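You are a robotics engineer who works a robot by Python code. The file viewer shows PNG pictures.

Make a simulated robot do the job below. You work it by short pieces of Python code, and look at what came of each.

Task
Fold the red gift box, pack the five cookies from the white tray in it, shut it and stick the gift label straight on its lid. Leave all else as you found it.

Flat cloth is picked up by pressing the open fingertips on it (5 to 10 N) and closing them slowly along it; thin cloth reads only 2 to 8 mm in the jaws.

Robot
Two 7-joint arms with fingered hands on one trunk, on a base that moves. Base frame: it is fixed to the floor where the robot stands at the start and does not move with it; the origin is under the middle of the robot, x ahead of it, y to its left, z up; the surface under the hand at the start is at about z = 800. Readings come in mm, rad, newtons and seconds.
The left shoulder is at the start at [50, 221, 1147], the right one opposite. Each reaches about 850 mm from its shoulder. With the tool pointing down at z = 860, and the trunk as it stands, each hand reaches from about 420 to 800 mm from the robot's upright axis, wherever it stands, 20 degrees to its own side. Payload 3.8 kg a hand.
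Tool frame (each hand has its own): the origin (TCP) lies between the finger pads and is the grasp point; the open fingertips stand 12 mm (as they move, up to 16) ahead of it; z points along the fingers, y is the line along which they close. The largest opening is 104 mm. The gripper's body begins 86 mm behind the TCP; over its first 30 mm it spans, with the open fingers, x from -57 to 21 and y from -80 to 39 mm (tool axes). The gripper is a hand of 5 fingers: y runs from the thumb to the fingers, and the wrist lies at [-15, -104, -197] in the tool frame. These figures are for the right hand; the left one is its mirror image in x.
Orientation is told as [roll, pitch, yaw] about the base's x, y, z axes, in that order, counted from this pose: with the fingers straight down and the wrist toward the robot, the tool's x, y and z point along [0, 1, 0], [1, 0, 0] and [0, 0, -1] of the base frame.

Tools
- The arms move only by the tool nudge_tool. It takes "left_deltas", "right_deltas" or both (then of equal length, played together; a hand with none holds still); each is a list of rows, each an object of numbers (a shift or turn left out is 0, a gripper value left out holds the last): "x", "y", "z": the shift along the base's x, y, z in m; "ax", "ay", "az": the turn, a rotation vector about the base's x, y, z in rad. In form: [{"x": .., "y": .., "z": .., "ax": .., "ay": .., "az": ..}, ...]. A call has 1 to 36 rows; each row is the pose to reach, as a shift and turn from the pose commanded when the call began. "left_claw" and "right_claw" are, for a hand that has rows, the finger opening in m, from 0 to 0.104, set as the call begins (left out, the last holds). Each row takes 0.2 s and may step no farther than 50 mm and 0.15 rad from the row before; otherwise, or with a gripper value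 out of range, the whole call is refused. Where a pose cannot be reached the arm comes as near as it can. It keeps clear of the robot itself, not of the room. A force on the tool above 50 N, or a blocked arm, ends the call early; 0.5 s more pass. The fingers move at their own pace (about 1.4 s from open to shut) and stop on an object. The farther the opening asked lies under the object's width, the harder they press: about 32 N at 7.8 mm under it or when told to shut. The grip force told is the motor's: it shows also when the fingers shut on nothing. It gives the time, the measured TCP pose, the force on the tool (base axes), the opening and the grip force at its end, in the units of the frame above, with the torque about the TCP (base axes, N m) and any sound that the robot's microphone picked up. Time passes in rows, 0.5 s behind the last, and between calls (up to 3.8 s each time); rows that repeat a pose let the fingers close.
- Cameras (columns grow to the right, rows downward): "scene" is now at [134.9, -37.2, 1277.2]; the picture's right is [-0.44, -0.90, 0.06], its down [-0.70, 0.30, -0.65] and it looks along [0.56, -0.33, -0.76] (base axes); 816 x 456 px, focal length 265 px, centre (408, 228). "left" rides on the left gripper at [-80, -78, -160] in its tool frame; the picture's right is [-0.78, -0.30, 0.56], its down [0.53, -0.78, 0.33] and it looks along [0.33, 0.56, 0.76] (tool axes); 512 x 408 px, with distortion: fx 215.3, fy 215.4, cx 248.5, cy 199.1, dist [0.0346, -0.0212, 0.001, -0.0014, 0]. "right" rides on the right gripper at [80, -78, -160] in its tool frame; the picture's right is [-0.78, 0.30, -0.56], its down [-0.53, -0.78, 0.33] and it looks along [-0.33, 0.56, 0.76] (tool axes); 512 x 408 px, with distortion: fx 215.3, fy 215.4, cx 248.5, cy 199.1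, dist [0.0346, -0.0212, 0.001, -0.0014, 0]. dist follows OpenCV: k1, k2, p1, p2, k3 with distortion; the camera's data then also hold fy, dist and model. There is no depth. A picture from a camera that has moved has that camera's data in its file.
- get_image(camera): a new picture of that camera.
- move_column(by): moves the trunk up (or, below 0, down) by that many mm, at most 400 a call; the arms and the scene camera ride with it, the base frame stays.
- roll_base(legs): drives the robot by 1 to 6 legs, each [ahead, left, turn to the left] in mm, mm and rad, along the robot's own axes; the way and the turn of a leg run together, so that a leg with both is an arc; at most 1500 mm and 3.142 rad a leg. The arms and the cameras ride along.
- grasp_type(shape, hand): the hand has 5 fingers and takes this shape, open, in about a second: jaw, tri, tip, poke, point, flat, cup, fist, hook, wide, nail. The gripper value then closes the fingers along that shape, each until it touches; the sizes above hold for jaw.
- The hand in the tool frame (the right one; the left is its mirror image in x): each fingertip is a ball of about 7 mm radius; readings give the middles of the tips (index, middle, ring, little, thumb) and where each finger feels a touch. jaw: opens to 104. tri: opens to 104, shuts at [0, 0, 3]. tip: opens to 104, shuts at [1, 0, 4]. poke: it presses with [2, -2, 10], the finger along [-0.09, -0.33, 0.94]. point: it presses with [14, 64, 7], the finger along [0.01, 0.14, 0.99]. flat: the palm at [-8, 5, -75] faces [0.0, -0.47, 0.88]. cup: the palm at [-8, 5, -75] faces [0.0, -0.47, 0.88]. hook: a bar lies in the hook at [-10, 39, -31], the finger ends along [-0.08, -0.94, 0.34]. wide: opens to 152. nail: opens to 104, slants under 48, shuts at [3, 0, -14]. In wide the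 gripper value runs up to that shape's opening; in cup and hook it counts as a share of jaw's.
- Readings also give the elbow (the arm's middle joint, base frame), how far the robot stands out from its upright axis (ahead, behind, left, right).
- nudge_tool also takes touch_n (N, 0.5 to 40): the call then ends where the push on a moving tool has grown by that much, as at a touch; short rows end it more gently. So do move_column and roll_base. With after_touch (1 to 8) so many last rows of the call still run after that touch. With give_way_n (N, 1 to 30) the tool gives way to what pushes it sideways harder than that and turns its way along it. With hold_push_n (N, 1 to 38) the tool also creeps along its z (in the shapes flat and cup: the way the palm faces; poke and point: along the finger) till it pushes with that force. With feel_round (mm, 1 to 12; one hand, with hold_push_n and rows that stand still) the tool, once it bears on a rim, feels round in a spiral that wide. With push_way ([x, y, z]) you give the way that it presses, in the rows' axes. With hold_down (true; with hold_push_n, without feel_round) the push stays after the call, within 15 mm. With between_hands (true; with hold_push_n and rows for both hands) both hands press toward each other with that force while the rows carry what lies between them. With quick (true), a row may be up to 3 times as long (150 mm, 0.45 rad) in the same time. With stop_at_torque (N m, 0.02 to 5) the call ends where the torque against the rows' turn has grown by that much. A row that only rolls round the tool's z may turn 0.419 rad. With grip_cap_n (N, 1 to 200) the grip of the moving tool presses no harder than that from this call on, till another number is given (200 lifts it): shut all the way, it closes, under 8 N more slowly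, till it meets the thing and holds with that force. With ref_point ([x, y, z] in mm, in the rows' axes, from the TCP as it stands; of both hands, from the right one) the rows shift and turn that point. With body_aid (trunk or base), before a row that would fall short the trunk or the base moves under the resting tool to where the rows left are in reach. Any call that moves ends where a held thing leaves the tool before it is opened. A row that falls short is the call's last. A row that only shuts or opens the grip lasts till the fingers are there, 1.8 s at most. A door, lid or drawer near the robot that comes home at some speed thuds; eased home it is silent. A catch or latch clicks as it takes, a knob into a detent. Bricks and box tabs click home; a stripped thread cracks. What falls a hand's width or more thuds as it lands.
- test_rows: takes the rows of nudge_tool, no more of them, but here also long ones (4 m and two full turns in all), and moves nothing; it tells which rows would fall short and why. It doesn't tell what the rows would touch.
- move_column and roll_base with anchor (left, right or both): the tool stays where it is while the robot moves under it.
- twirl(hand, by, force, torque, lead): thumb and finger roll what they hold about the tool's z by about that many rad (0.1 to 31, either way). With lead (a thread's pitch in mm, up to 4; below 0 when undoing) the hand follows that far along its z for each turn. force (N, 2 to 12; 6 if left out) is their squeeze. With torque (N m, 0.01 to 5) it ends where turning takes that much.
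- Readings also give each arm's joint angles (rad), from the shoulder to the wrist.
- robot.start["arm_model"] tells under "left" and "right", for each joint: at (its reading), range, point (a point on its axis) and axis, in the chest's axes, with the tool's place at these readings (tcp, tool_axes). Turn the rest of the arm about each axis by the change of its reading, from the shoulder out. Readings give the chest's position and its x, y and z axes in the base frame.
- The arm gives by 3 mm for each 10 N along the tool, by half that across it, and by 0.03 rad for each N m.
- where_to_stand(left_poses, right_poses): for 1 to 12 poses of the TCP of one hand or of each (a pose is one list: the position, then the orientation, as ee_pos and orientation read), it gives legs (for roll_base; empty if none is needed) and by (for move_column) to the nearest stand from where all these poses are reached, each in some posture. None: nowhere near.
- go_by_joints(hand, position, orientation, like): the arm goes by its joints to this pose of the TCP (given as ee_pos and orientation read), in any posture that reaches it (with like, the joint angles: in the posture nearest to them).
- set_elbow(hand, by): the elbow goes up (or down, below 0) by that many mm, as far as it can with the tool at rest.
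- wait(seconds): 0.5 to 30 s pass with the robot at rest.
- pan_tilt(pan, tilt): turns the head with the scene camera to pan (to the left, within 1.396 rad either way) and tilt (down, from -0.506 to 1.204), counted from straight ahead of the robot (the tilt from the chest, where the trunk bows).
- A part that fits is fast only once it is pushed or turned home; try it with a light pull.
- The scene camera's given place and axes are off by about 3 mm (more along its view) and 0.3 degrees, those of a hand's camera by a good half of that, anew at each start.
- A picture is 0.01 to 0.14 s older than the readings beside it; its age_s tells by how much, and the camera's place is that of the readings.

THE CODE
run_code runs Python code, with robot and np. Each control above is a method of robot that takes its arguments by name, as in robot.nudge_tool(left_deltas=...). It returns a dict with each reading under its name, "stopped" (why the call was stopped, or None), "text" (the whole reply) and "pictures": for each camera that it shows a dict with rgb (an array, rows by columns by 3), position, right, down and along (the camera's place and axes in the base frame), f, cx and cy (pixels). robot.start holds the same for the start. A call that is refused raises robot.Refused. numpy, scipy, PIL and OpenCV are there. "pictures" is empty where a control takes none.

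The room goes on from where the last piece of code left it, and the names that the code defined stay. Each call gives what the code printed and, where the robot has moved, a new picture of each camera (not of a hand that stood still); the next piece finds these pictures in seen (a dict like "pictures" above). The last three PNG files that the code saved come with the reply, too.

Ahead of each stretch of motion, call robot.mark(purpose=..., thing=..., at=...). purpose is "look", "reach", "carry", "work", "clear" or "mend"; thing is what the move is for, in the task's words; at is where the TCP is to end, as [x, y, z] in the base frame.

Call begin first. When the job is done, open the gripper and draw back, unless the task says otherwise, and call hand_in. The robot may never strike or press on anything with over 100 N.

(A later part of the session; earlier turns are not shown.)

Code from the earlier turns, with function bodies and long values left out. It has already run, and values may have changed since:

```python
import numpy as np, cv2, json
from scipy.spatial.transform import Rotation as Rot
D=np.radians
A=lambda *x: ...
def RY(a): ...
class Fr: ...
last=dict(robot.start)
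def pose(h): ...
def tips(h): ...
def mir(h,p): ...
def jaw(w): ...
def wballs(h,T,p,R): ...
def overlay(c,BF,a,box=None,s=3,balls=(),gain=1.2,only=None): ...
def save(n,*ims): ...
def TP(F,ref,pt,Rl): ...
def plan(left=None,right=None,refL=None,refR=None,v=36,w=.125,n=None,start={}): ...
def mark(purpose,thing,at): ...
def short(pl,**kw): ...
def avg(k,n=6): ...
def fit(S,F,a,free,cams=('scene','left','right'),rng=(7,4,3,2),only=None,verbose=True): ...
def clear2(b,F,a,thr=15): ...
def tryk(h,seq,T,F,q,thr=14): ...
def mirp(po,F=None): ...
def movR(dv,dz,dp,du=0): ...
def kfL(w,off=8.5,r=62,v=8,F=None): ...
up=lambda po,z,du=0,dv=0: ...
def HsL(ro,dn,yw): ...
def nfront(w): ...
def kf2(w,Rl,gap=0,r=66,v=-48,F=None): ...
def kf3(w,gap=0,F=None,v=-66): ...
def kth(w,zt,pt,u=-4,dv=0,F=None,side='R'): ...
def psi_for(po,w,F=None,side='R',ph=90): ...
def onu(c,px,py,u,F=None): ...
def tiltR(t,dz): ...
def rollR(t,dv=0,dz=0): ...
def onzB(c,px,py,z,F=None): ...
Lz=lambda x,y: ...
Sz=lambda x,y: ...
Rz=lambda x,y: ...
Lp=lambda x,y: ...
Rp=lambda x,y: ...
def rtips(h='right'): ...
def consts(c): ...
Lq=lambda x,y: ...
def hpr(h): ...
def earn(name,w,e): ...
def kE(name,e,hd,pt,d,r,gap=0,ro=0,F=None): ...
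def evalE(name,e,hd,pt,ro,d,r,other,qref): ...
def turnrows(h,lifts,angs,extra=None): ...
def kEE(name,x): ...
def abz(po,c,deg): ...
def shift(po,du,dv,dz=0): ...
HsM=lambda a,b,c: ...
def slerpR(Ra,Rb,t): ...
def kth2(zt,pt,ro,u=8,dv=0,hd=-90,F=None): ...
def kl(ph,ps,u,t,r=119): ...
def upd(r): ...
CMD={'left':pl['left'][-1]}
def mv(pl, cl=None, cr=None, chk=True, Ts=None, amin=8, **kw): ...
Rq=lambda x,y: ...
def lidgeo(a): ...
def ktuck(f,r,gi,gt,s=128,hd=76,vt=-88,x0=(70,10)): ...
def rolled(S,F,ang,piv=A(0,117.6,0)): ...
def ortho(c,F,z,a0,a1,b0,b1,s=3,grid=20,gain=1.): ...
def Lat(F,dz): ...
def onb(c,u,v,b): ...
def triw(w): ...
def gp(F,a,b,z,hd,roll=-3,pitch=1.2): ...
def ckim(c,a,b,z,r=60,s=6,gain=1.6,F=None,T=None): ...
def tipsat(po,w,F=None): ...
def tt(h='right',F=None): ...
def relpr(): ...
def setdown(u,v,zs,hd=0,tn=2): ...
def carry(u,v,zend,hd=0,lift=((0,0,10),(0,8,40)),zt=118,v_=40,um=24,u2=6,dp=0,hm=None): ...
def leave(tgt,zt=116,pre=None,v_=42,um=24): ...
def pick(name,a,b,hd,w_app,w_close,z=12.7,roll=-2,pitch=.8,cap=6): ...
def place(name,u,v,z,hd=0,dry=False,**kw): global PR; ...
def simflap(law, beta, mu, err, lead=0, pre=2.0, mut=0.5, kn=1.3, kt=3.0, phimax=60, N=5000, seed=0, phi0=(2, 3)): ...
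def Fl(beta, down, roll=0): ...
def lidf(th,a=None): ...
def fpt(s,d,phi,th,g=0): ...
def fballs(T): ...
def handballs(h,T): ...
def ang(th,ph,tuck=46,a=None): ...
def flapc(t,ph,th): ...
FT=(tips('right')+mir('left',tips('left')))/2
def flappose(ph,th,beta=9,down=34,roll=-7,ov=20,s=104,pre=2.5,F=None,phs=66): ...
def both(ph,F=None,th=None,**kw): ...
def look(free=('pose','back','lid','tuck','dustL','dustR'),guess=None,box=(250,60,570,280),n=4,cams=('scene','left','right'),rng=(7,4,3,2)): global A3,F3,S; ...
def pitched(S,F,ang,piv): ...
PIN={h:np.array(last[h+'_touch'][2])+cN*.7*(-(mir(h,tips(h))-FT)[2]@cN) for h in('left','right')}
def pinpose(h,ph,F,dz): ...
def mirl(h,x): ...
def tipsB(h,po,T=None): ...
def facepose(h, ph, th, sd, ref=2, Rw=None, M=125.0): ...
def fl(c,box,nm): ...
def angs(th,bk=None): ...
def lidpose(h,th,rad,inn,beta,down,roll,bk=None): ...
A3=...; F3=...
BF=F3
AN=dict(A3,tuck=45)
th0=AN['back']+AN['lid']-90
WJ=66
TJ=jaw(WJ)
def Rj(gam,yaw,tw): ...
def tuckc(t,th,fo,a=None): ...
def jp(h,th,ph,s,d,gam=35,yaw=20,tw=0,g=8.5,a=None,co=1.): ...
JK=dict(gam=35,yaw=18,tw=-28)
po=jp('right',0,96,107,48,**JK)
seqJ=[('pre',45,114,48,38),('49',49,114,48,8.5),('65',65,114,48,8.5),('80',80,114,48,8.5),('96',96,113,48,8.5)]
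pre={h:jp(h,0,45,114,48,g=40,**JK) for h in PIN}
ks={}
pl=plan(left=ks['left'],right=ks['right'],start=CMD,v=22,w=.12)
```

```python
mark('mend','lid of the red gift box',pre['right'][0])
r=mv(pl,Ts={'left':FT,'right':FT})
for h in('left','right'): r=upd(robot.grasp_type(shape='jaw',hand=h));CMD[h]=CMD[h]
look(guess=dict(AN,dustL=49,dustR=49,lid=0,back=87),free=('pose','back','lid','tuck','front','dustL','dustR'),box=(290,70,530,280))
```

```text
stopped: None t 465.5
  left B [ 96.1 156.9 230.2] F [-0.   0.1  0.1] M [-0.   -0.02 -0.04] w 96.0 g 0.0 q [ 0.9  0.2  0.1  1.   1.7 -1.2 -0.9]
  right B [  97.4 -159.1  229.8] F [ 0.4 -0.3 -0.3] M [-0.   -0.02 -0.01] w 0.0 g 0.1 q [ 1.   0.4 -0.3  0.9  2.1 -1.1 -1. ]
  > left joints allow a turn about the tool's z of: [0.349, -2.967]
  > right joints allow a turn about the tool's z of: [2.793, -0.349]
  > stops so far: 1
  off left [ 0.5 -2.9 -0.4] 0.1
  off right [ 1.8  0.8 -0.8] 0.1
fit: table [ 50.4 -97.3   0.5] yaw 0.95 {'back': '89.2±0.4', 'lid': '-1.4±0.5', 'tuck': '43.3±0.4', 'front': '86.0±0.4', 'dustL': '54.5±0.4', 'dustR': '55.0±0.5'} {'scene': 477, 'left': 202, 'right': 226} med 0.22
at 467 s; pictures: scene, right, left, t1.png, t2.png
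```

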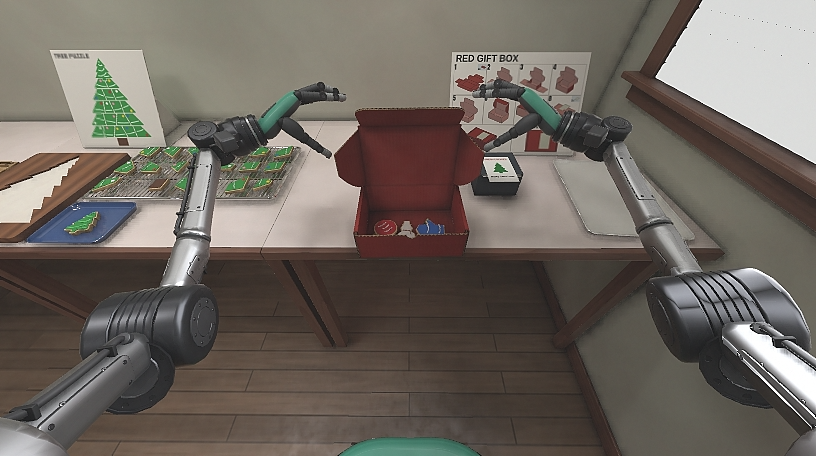

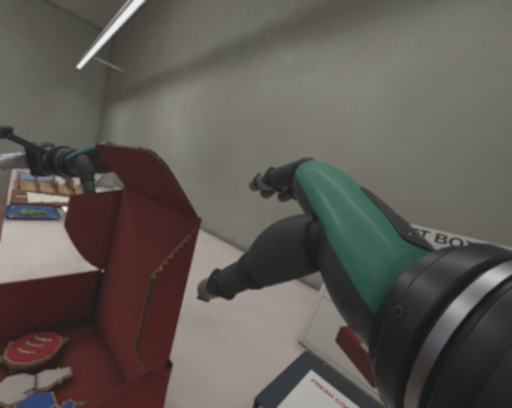

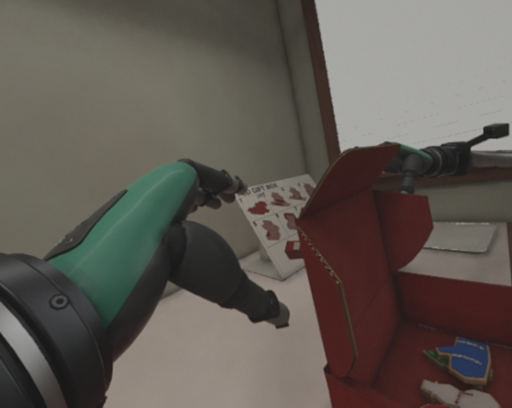

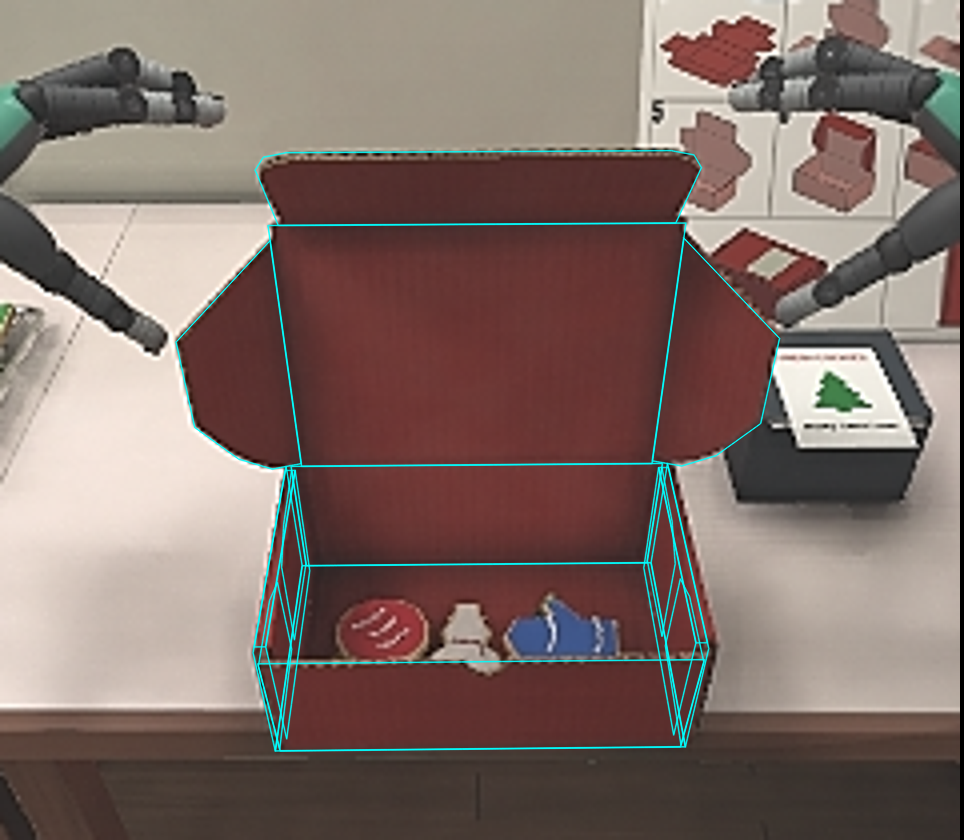

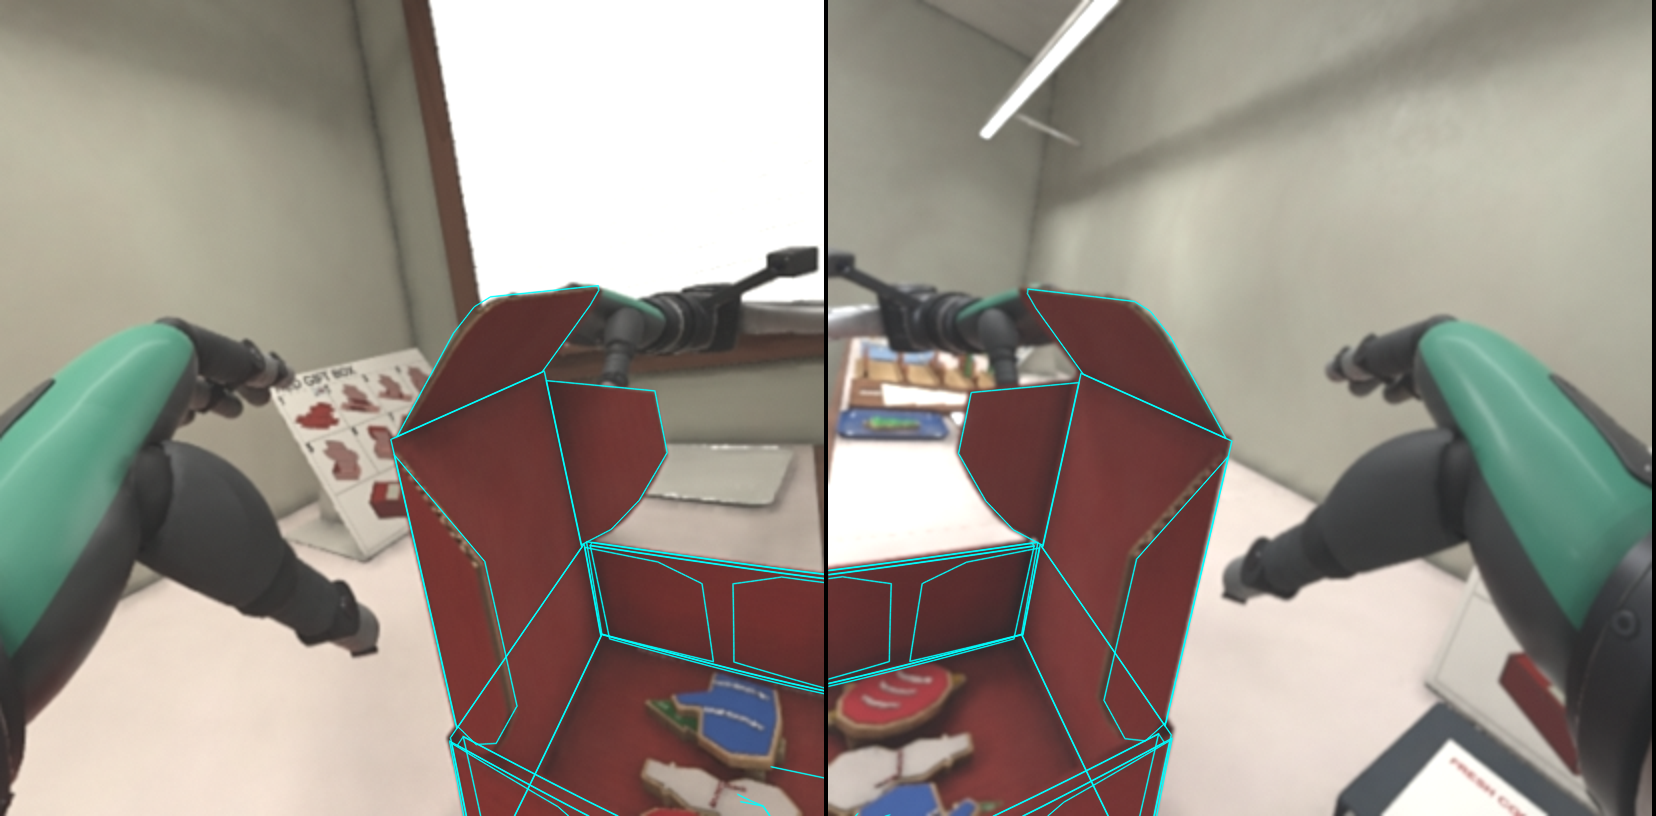

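```python
BF=F3;AN=dict(A3);th0=AN['back']+AN['lid']-90;print(th0)
for h in PIN: print(h,last[h+'_shape'],last[h+'_grip_width'],tips(h).tolist())
for h in PIN: CMD[h]=pose(h)
TK=AN['tuck']
def sfit(th,ph=96,d=48,gap=0):
    for s in np.arange(120,95,-.1):
        po=jp('right',th,ph,s,d,**JK)
        if tuckc(BF.l(po[0]+po[1]@TJ[0]),th,TK)[2]<=8.5+gap: return s
s0=sfit(th0);print('s touch',s0)
pa=plan(left=[jp('left',th0,55,s0+9,50,g=22,**JK),jp('left',th0,55,s0+9,50,g=9,**JK)],right=[jp('right',th0,55,s0+9,50,g=22,**JK),jp('right',th0,55,s0+9,50,g=9,**JK)],start=CMD,v=9)
sw_=[(59,49.6),(64,49.2),(69,48.8),(74,48.5),(79,48.2),(84,48),(89,48),(93,48),(96,48)]
pl={h:pa[h]+[jp(h,th0,p,s0+9-(p-55)*.06,d,g=7.2,**JK) for p,d in sw_] for h in PIN}
print(short(pl))
for i in range(len(pl['right'])):
    ph=55 if i<len(pa['right']) else sw_[i-len(pa['right'])][0]
    print(i,ph,clear2(wballs('right',TJ,*pl['right'][i]),BF,ang(th0,ph,TK),12))
```

```text
-2.2364967958182547
left jaw 98.4 [[-5.5, 58.5, 2.9], [11.4, 58.8, 3.5], [29.4, 59.7, 0.0], [42.6, 57.5, -20.4], [0.0, -60.5, 1.9]]
right jaw 99.2 [[5.5, 60.1, 1.3], [-10.2, 62.9, 4.0], [-28.0, 66.4, -1.7], [-45.3, 62.2, -22.0], [9.7, -50.3, 3.6]]
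s touch 108.20000000000067
N=15 every row is in reach
0 55 {}
1 55 {}
2 55 {}
3 55 {'dustR:t2': 11}
4 55 {'dustR:t2': 3}
5 55 {'dustR:t2': 0}
6 59 {'dustR:t2': -2}
7 64 {'tuck:i2': 12, 'dustR:t2': -2}
8 69 {'tuck:i2': 10, 'dustR:t2': -2}
9 74 {'tuck:i2': 8, 'dustR:t2': -2}
10 79 {'tuck:i2': 7, 'dustR:t2': -2}
11 84 {'tuck:i2': 6, 'tuck:m2': 12, 'dustR:t2': -2}
12 89 {'tuck:i2': 5, 'tuck:m2': 11, 'dustR:t2': -2}
13 93 {'tuck:i2': 5, 'tuck:m2': 10, 'dustR:t2': -2}
14 96 {'tuck:i2': 5, 'tuck:m2': 10, 'dustR:t2': -2}
at 467 s; pictures: scene
```

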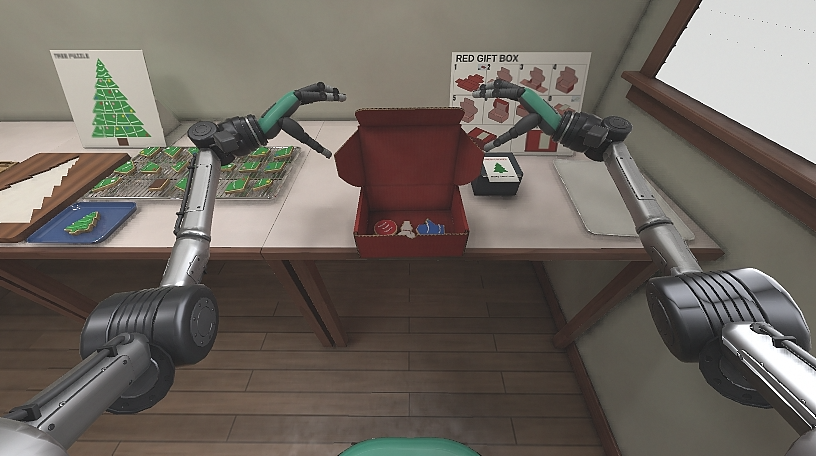

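```python
mark('work','dust flaps of the red gift box',pl['right'][-1][0])
r=mv(pl,cl=WJ,cr=WJ,chk=False)
rtips('left');rtips('right')
look(guess=dict(AN,dustL=95,dustR=95),free=('pose','back','lid','tuck','dustL','dustR'),box=(310,70,510,280),rng=(5,3,2))
for h in PIN:
    p,R=pose(h);t=[mirl(h,F3.l(p+R@x)) for x in tips(h)];th=A3['back']+A3['lid']-90;hh_,e,n=lidf(th,A3)
    print(h,'idx on tuck',tuckc(t[0],th,A3['tuck'],A3),'thumb s,d,v',np.round([(t[4]-hh_)@e,-(t[4]-hh_)@n,t[4][1]],1))
```

```text
stopped: None t 470.8
  left B [ 56.8 101.6 234.5] F [-0.6  2.4  0. ] M [ 0.06  0.04 -0.08] w 65.9 g 0.1 q [ 0.8  0.2  0.   1.3  1.6 -1.1 -0.7]
  right B [  57.5 -100.2  233.8] F [ 0.5 -0.7  0.9] M [-0.05 -0.01  0.04] w 68.4 g 0.0 q [ 0.9  0.5 -0.4  1.3  2.  -0.9 -0.8]
  > left_touch: [-, -, -, -, [-4.2, -42.5, 10.6]]
  > right_touch: [-, -, -, -, [1.6, -38.3, 9.0]]
  > left joints allow a turn about the tool's z of: [1.047, -3.316]
  > right joints allow a turn about the tool's z of: [0.524, -0.873]
  > stops so far: 1
  off left [-1.2  1.8  2.2] 0.4
  off right [-0.5 -0.5  1.5] 0.2
left tips [[76.1, 83.0, 265.9], [89.7, 90.9, 258.1], [101.3, 100.6, 254.0], [113.2, 118.1, 256.4], [32.6, 111.5, 203.2]] 
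 touch [None, None, None, None, [31.2, 104.2, 198.8]]
right tips [[76.0, -81.3, 265.3], [89.4, -90.2, 257.5], [102.3, -99.1, 253.1], [113.0, -116.3, 254.1], [34.8, -109.9, 200.5]] 
 touch [None, None, None, None, [36.1, -103.9, 200.9]]
fit: table [ 46.6 -98.3   0.5] yaw 1.12 {'back': '87.0±0.4', 'lid': '2.2±0.7', 'tuck': '42.6±0.5', 'dustL': '91.1±0.9', 'dustR': '100.4±0.8'} {'scene': 408, 'left': 158, 'right': 139} med 0.36
left idx on tuck [ 26.  -83.6  18.3] thumb s,d,v [ 119.2   46.8 -112.2]
right idx on tuck [ 25.9 -80.7  17.5] thumb s,d,v [ 116.5   45.2 -109.2]
at 471 s; pictures: scene, right, left, t1.png, t2.png
```

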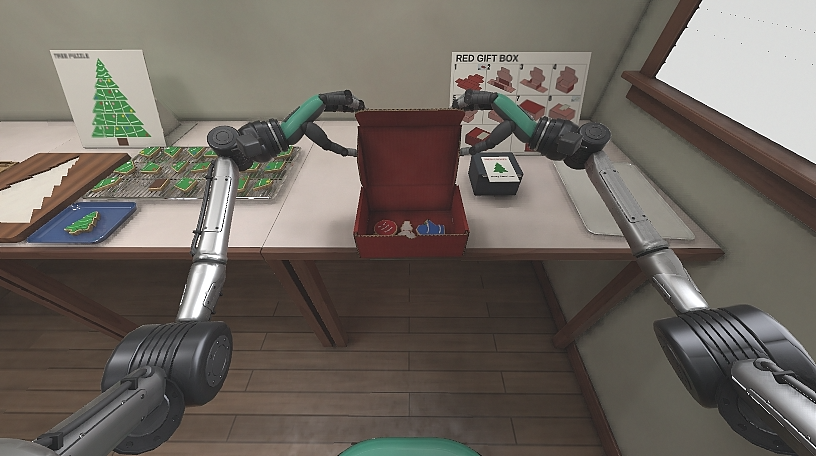

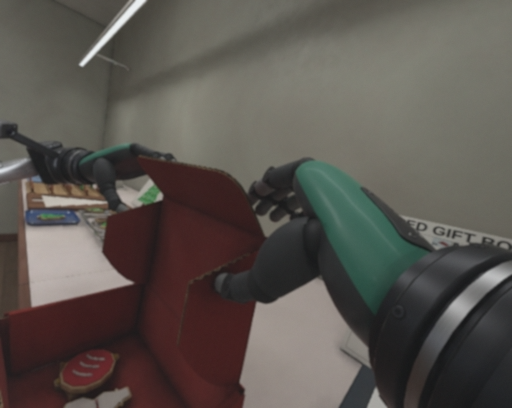

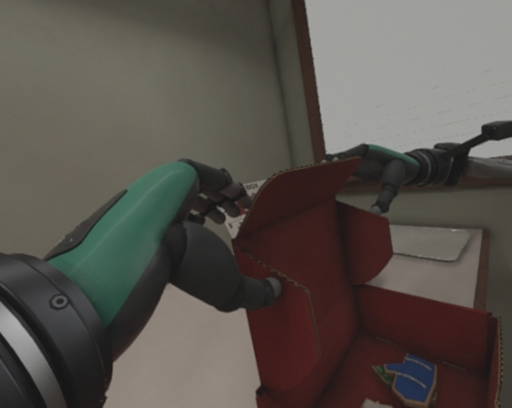

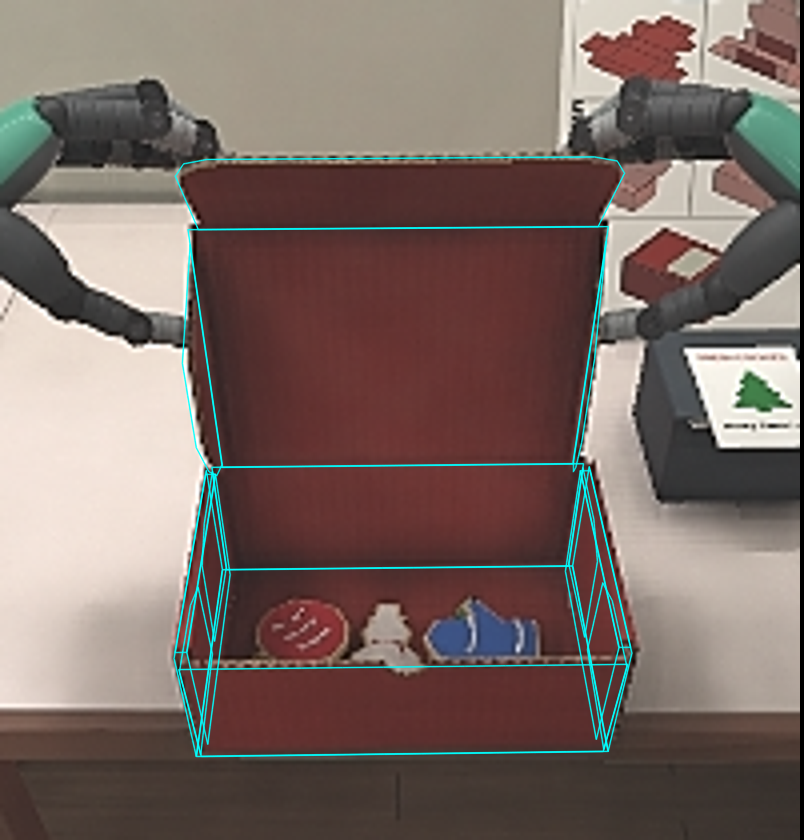

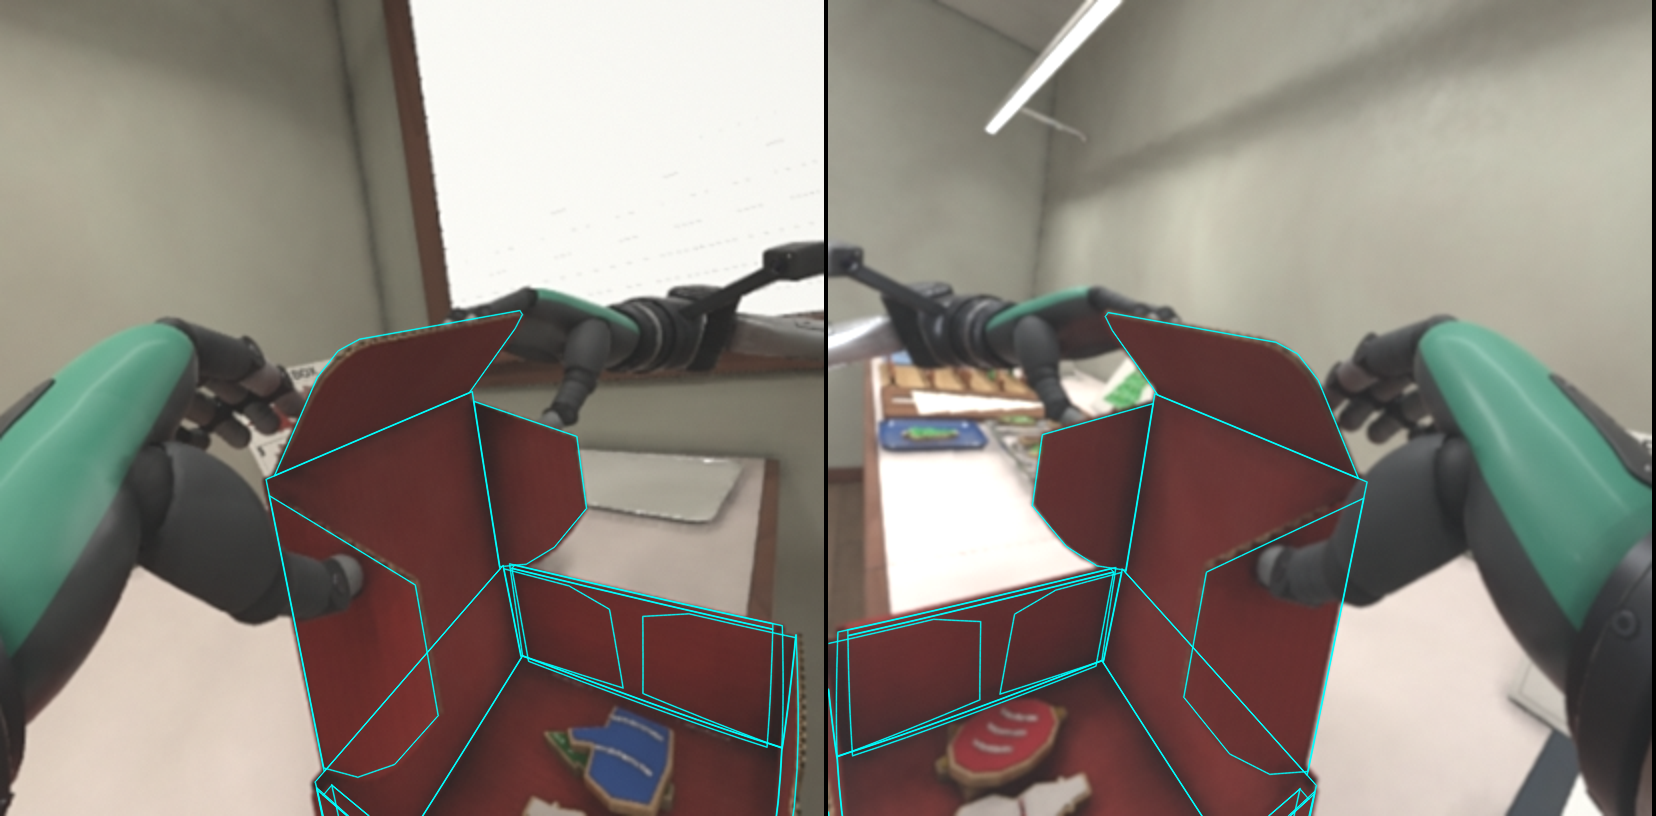

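```python
BF=F3;AN=dict(A3);th0=AN['back']+AN['lid']-90;hh0,e0,n0=lidf(th0);print(th0,hh0)
ST={h:CMD[h] for h in PIN}
def arcpose(h,th,dn=14.5,dv=-2.):
    p,R=ST[h];x=BF.l(p)-dn*e0+A(0,dv,0);bk=min(90.5,AN['back']+max(0,th-th0)*.7);hn=lidgeo(dict(AN,back=bk))[0]
    Rr_=RY(-(th-th0));return BF.w(hn+Rr_@(x-hh0)),BF.R@Rr_@BF.R.T@R
K=[(th0,4,-.7),(th0,9,-1.5),(th0,13,-2),(th0+1.5,15,-2)]+[(t,15.5,-2) for t in(3.5,6.5,10,13.5,17,20,23,26,29,32)]
pl={h:[arcpose(h,*k) for k in K] for h in PIN}
print(short(pl))
for th in(32,50,57): print(th,[clear2(wballs(h,TJ,*arcpose(h,th,15.5)),BF,dict(ang(th,96,43,dict(AN,back=90.5))),10) for h in PIN])
mark('work','lid of the red gift box',arcpose('right',57)[0])
r=mv(pl,chk=False,touch_n=7)
rtips('left');rtips('right')
look(guess=dict(AN,back=90,lid=31,dustL=95,dustR=96),free=('pose','back','lid','tuck','dustL','dustR'),box=(310,70,510,280),rng=(8,5,3,2))
```

```text
-0.7422451551166205 [81.888587    0.         83.38845806]
N=14 every row is in reach
32 [{'lid:i2': 5, 'lid:m2': 4, 'tuck:i2': -2, 'tuck:m2': 4, 'dustL:t2': -3}, {'lid:i2': 5, 'lid:m2': 3, 'tuck:i2': -2, 'tuck:m2': 3, 'dustR:t2': -1}]
50 [{'lid:i2': 5, 'lid:m2': 4, 'tuck:i2': -2, 'tuck:m2': 4, 'dustL:t2': -3}, {'lid:i2': 5, 'lid:m2': 3, 'tuck:i2': -2, 'tuck:m2': 3, 'dustR:t2': -1}]
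57 [{'lid:i2': 5, 'lid:m2': 4, 'tuck:i2': -2, 'tuck:m2': 4, 'dustL:t2': -3, 'sideL:t2': 7, 'ridgeL:t2': 7, 'inL:t2': 8}, {'lid:i2': 5, 'lid:m2': 3, 'tuck:i2': -2, 'tuck:m2': 3, 'dustR:t2': -1, 'sideR:t2': 7, 'ridgeR:t2': 7, 'inR:t2': 7}]
stopped: None t 475.2
  left B [-14.5  99.4 187. ] F [-0.9  2.  -0.9] M [0.08 0.01 0.02] w 65.5 g 0.0 q [ 0.4  0.2  0.   1.5  2.  -1.1 -1.5]
  right B [ -15.9 -102.3  187.4] F [-1.3 -0.1  3.9] M [-0.05 -0.    0.01] w 48.7 g 0.5 q [ 0.5  0.4 -0.1  1.5  2.2 -1.  -1.6]
  > left_touch: [-, -, -, -, [-3.4, -41.4, 10.0]]
  > right_touch: [[6.8, 28.6, 5.4], [-9.6, 26.2, 4.4], -, -, [1.9, -33.3, 10.5]]
  > left joints allow a turn about the tool's z of: [2.094, -0.698]
  > right joints allow a turn about the tool's z of: [1.396, -1.92]
  > stops so far: 1
  off left [-2.3  0.9  2.2] 0.3
  off right [-3.2 -1.2  2.9] 0.4
left tips [[-15.3, 80.7, 223.9], [0.3, 88.7, 224.7], [12.3, 98.4, 227.5], [21.0, 115.9, 236.1], [-16.5, 109.1, 147.8]] 
 touch [None, None, None, None, [-16.0, 102.5, 144.4]]
right tips [[-16.9, -85.8, 218.0], [-2.4, -94.5, 216.5], [10.2, -106.4, 213.6], [18.8, -123.5, 219.8], [-15.5, -110.2, 156.5]] 
 touch [[-17.4, -86.0, 212.4], [-3.4, -95.0, 211.7], None, None, [-15.2, -102.7, 152.4]]
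fit: table [  50.5 -100.9    0.5] yaw 0.56 {'back': '82.6±0.4', 'lid': '41.7±0.5', 'tuck': '35.9±0.8', 'dustL': '88.3±0.9', 'dustR': '81.6±1.3'} {'scene': 366, 'left': 79, 'right': 70} med 0.32
at 475 s; pictures: scene, right, left, t1.png, t2.png
```

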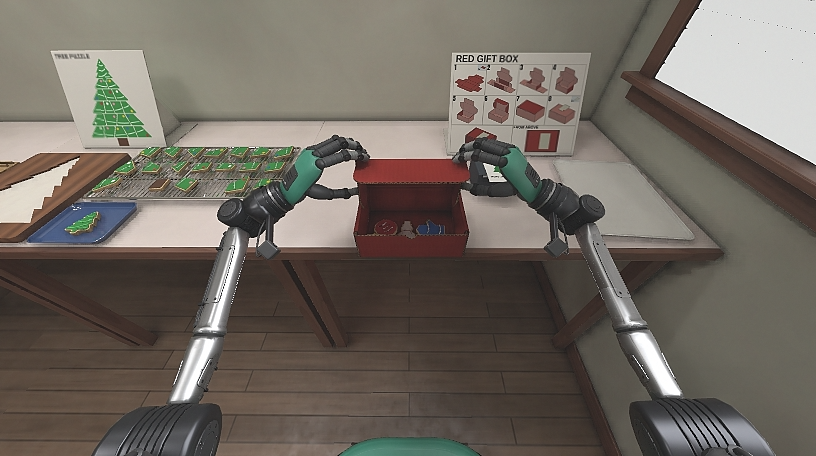

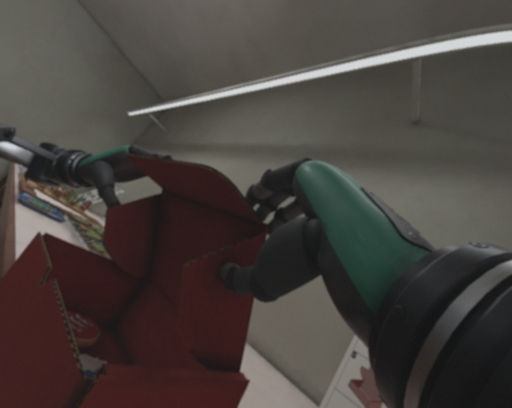

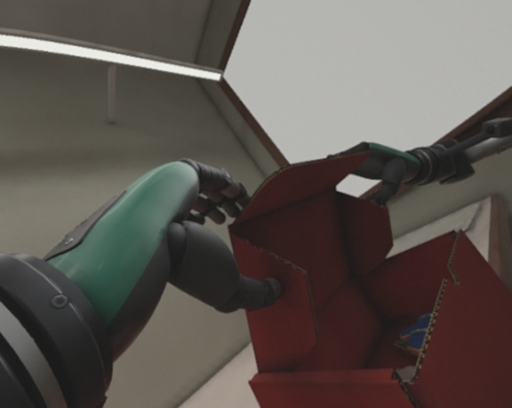

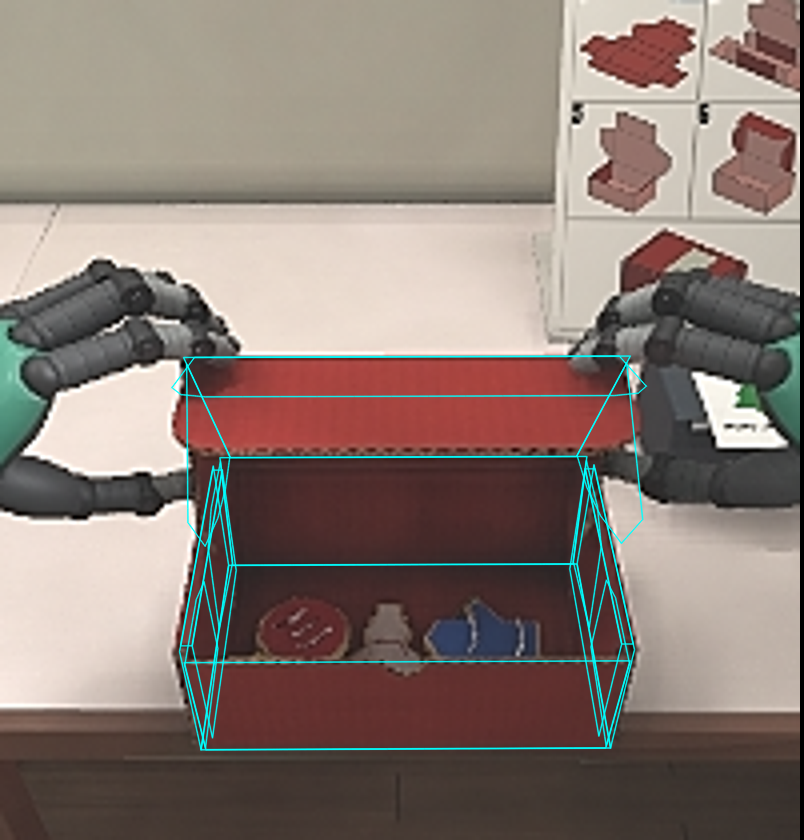

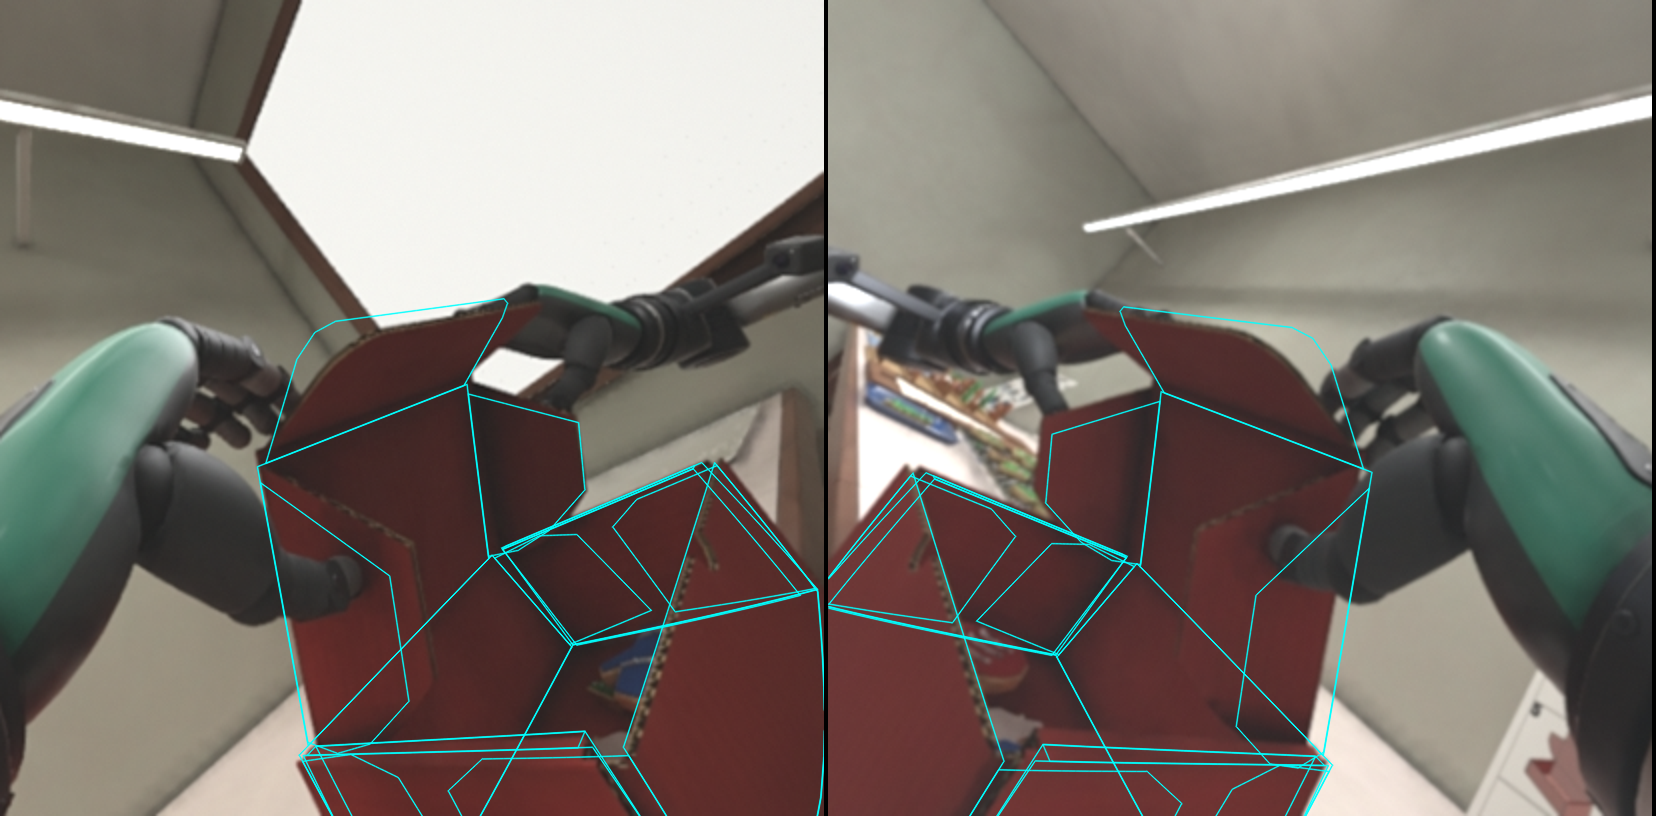

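```python
S={k:avg(k,8) for k in('scene','left','right')}
F3,A3=fit(S,BF,dict(AN,back=89,lid=31,dustL=95,dustR=100,tuck=58),['pose','back','lid','tuck','dustL','dustR'],('scene','left','right'),(8,6,4,3,2))
save('t1.png',overlay(S['scene'],F3,A3,(310,110,510,280),4))
save('t2.png',overlay(S['left'],F3,A3,(150,100,512,408),2,gain=1.9),overlay(S['right'],F3,A3,(0,100,362,408),2,gain=1.9))
for h in PIN:
    p,R=pose(h);t=[mirl(h,F3.l(p+R@x)) for x in tips(h)];th=A3['back']+A3['lid']-90;hh_,e,n=lidf(th,A3)
    print(h,'idx on tuck',tuckc(t[0],th,A3['tuck'],A3),tuckc(t[1],th,A3['tuck'],A3),'thumb s,d,v',np.round([(t[4]-hh_)@e,-(t[4]-hh_)@n,t[4][1]],1))
```

```text
fit: table [ 50.5 -98.7   0.5] yaw 0.97 {'back': '92.9±0.4', 'lid': '28.5±0.5', 'tuck': '56.5±0.4', 'dustL': '92.7±1.1', 'dustR': '91.8±1.0'} {'scene': 364, 'left': 144, 'right': 130} med 0.31
left idx on tuck [ 14.6 -81.2  11. ] [ -1.  -89.3  12.4] thumb s,d,v [ 104.    46.8 -109.6]
right idx on tuck [ 15.5 -85.3   5.1] [  1.  -94.    4.2] thumb s,d,v [ 110.6   40.9 -109.7]
at 475 s; pictures: t1.png, t2.png
```

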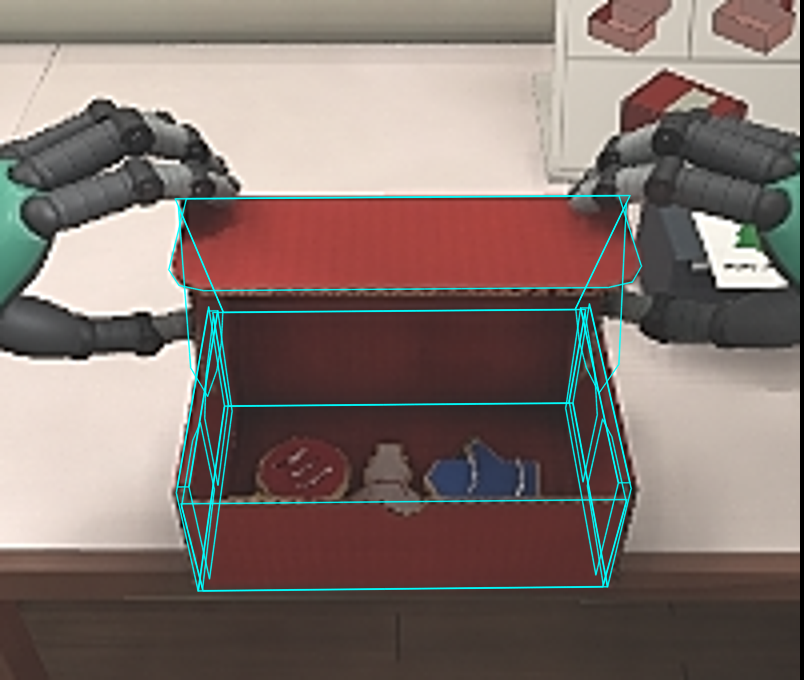

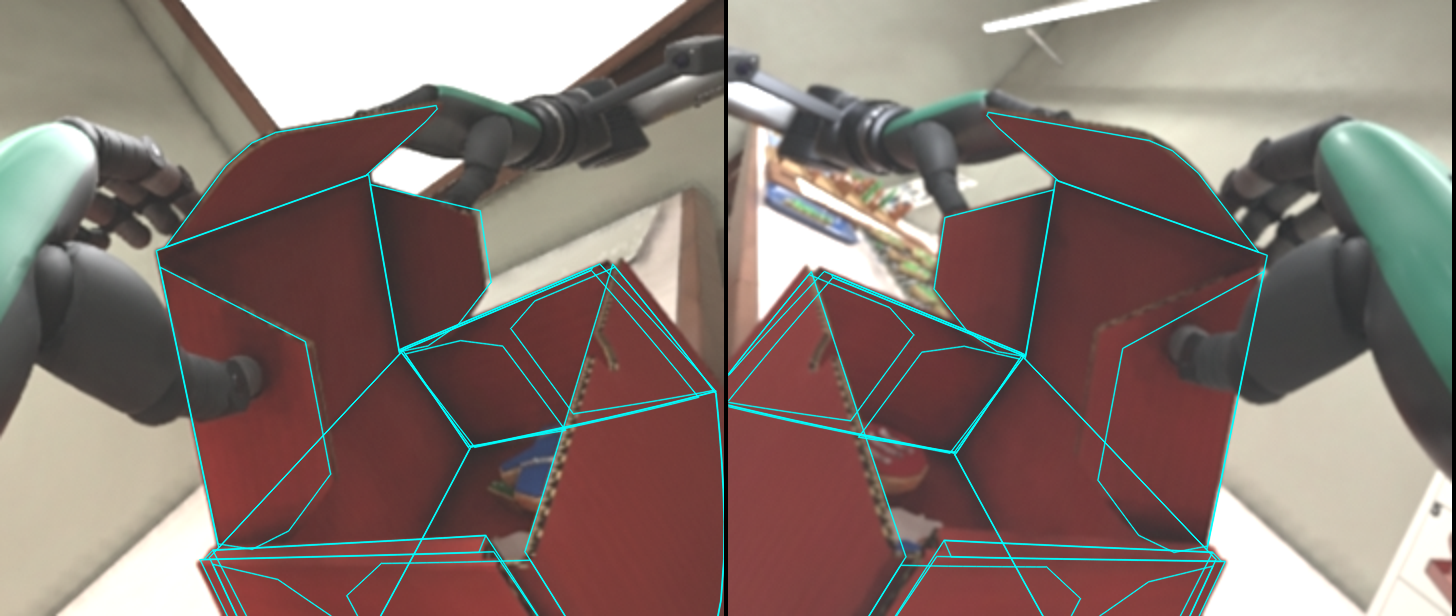

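```python
BF=F3;AN=dict(A3,back=92,lid=29.5,dustL=96,dustR=99);th0=31.5;hh0,e0,n0=lidf(th0)
ST={h:CMD[h] for h in PIN}
def arcpose(h,th,dn=0):
    p,R=ST[h];x=BF.l(p)-dn*e0;Rr_=RY(-(th-th0));return BF.w(hh0+Rr_@(x-hh0)),BF.R@Rr_@BF.R.T@R
pl={h:[arcpose(h,t) for t in(33.5,37,41,45,49,52.5,55,56.5)] for h in PIN}
print(short(pl),[clear2(wballs(h,mir(h,tips(h)),*pl[h][-1]),BF,ang(56.5,96,56),12) for h in PIN])
r=mv(pl,chk=False)
rtips('left');rtips('right')
look(guess=dict(AN,lid=54.5,tuck=56),free=('pose','back','lid','tuck'),box=(310,110,510,280),rng=(8,5,3,2))
```

```text
N=8 every row is in reach [{'frontL:t2': 11, 'lid:i2': 8, 'lid:m2': 2, 'lid:r2': 11, 'tuck:i2': 1, 'tuck:m2': 2, 'tuck:r2': 11, 'dustL:t2': -4, 'sideL:t2': 7, 'ridgeL:t2': 7, 'inL:t2': 7}, {'lid:i2': 5, 'lid:m2': -6, 'lid:r2': 3, 'tuck:i2': -6, 'tuck:m2': -6, 'tuck:r2': 5, 'dustR:m2': 9, 'dustR:r2': 3, 'dustR:t2': -4}]
stopped: None t 477.3
  left B [-50.8 100.1 139.6] F [ 0.7  2.1 -0.6] M [ 0.08 -0.01  0.02] w 67.5 g 0.1 q [ 0.4  0.2  0.   1.4  2.2 -1.3 -2.1]
  right B [ -53.1 -101.2  139.1] F [-1.8 -0.6  2.6] M [-0.02 -0.03 -0.03] w 49.5 g 0.6 q [ 0.4  0.2  0.   1.3  2.3 -1.4 -2.2]
  > left_touch: [-, -, -, -, [-3.1, -39.8, 8.9]]
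  > right_touch: [[7.0, 28.0, 6.0], [-8.7, 26.2, 4.4], -, -, [2.2, -33.9, 10.1]]
  > left joints allow a turn about the tool's z of: [1.396, -2.269]
  > right joints allow a turn about the tool's z of: [2.269, -1.396]
  > stops so far: 1
  off left [-0.2  1.2  2.7] 0.5
  off right [-2.7 -0.7  2.5] 0.6
left tips [[-66.8, 81.5, 172.8], [-52.9, 89.5, 180.1], [-43.2, 99.2, 187.6], [-38.9, 116.7, 199.0], [-36.4, 109.9, 103.1]] 
 touch [None, None, None, None, [-35.5, 103.8, 101.9]]
right tips [[-66.7, -84.7, 166.5], [-53.0, -93.4, 171.2], [-40.4, -105.4, 173.7], [-35.2, -122.5, 183.0], [-39.3, -109.5, 110.4]] 
 touch [[-64.5, -84.5, 160.5], [-52.6, -93.5, 166.0], None, None, [-38.2, -102.2, 107.0]]
fit: table [ 47.7 -99.6   0.5] yaw 1.35 {'back': '87.8±0.4', 'lid': '60.6±0.6', 'tuck': '49.4±0.9'} {'scene': 230, 'left': 142, 'right': 146} med 0.33
at 477 s; pictures: scene, right, left, t1.png, t2.png
```

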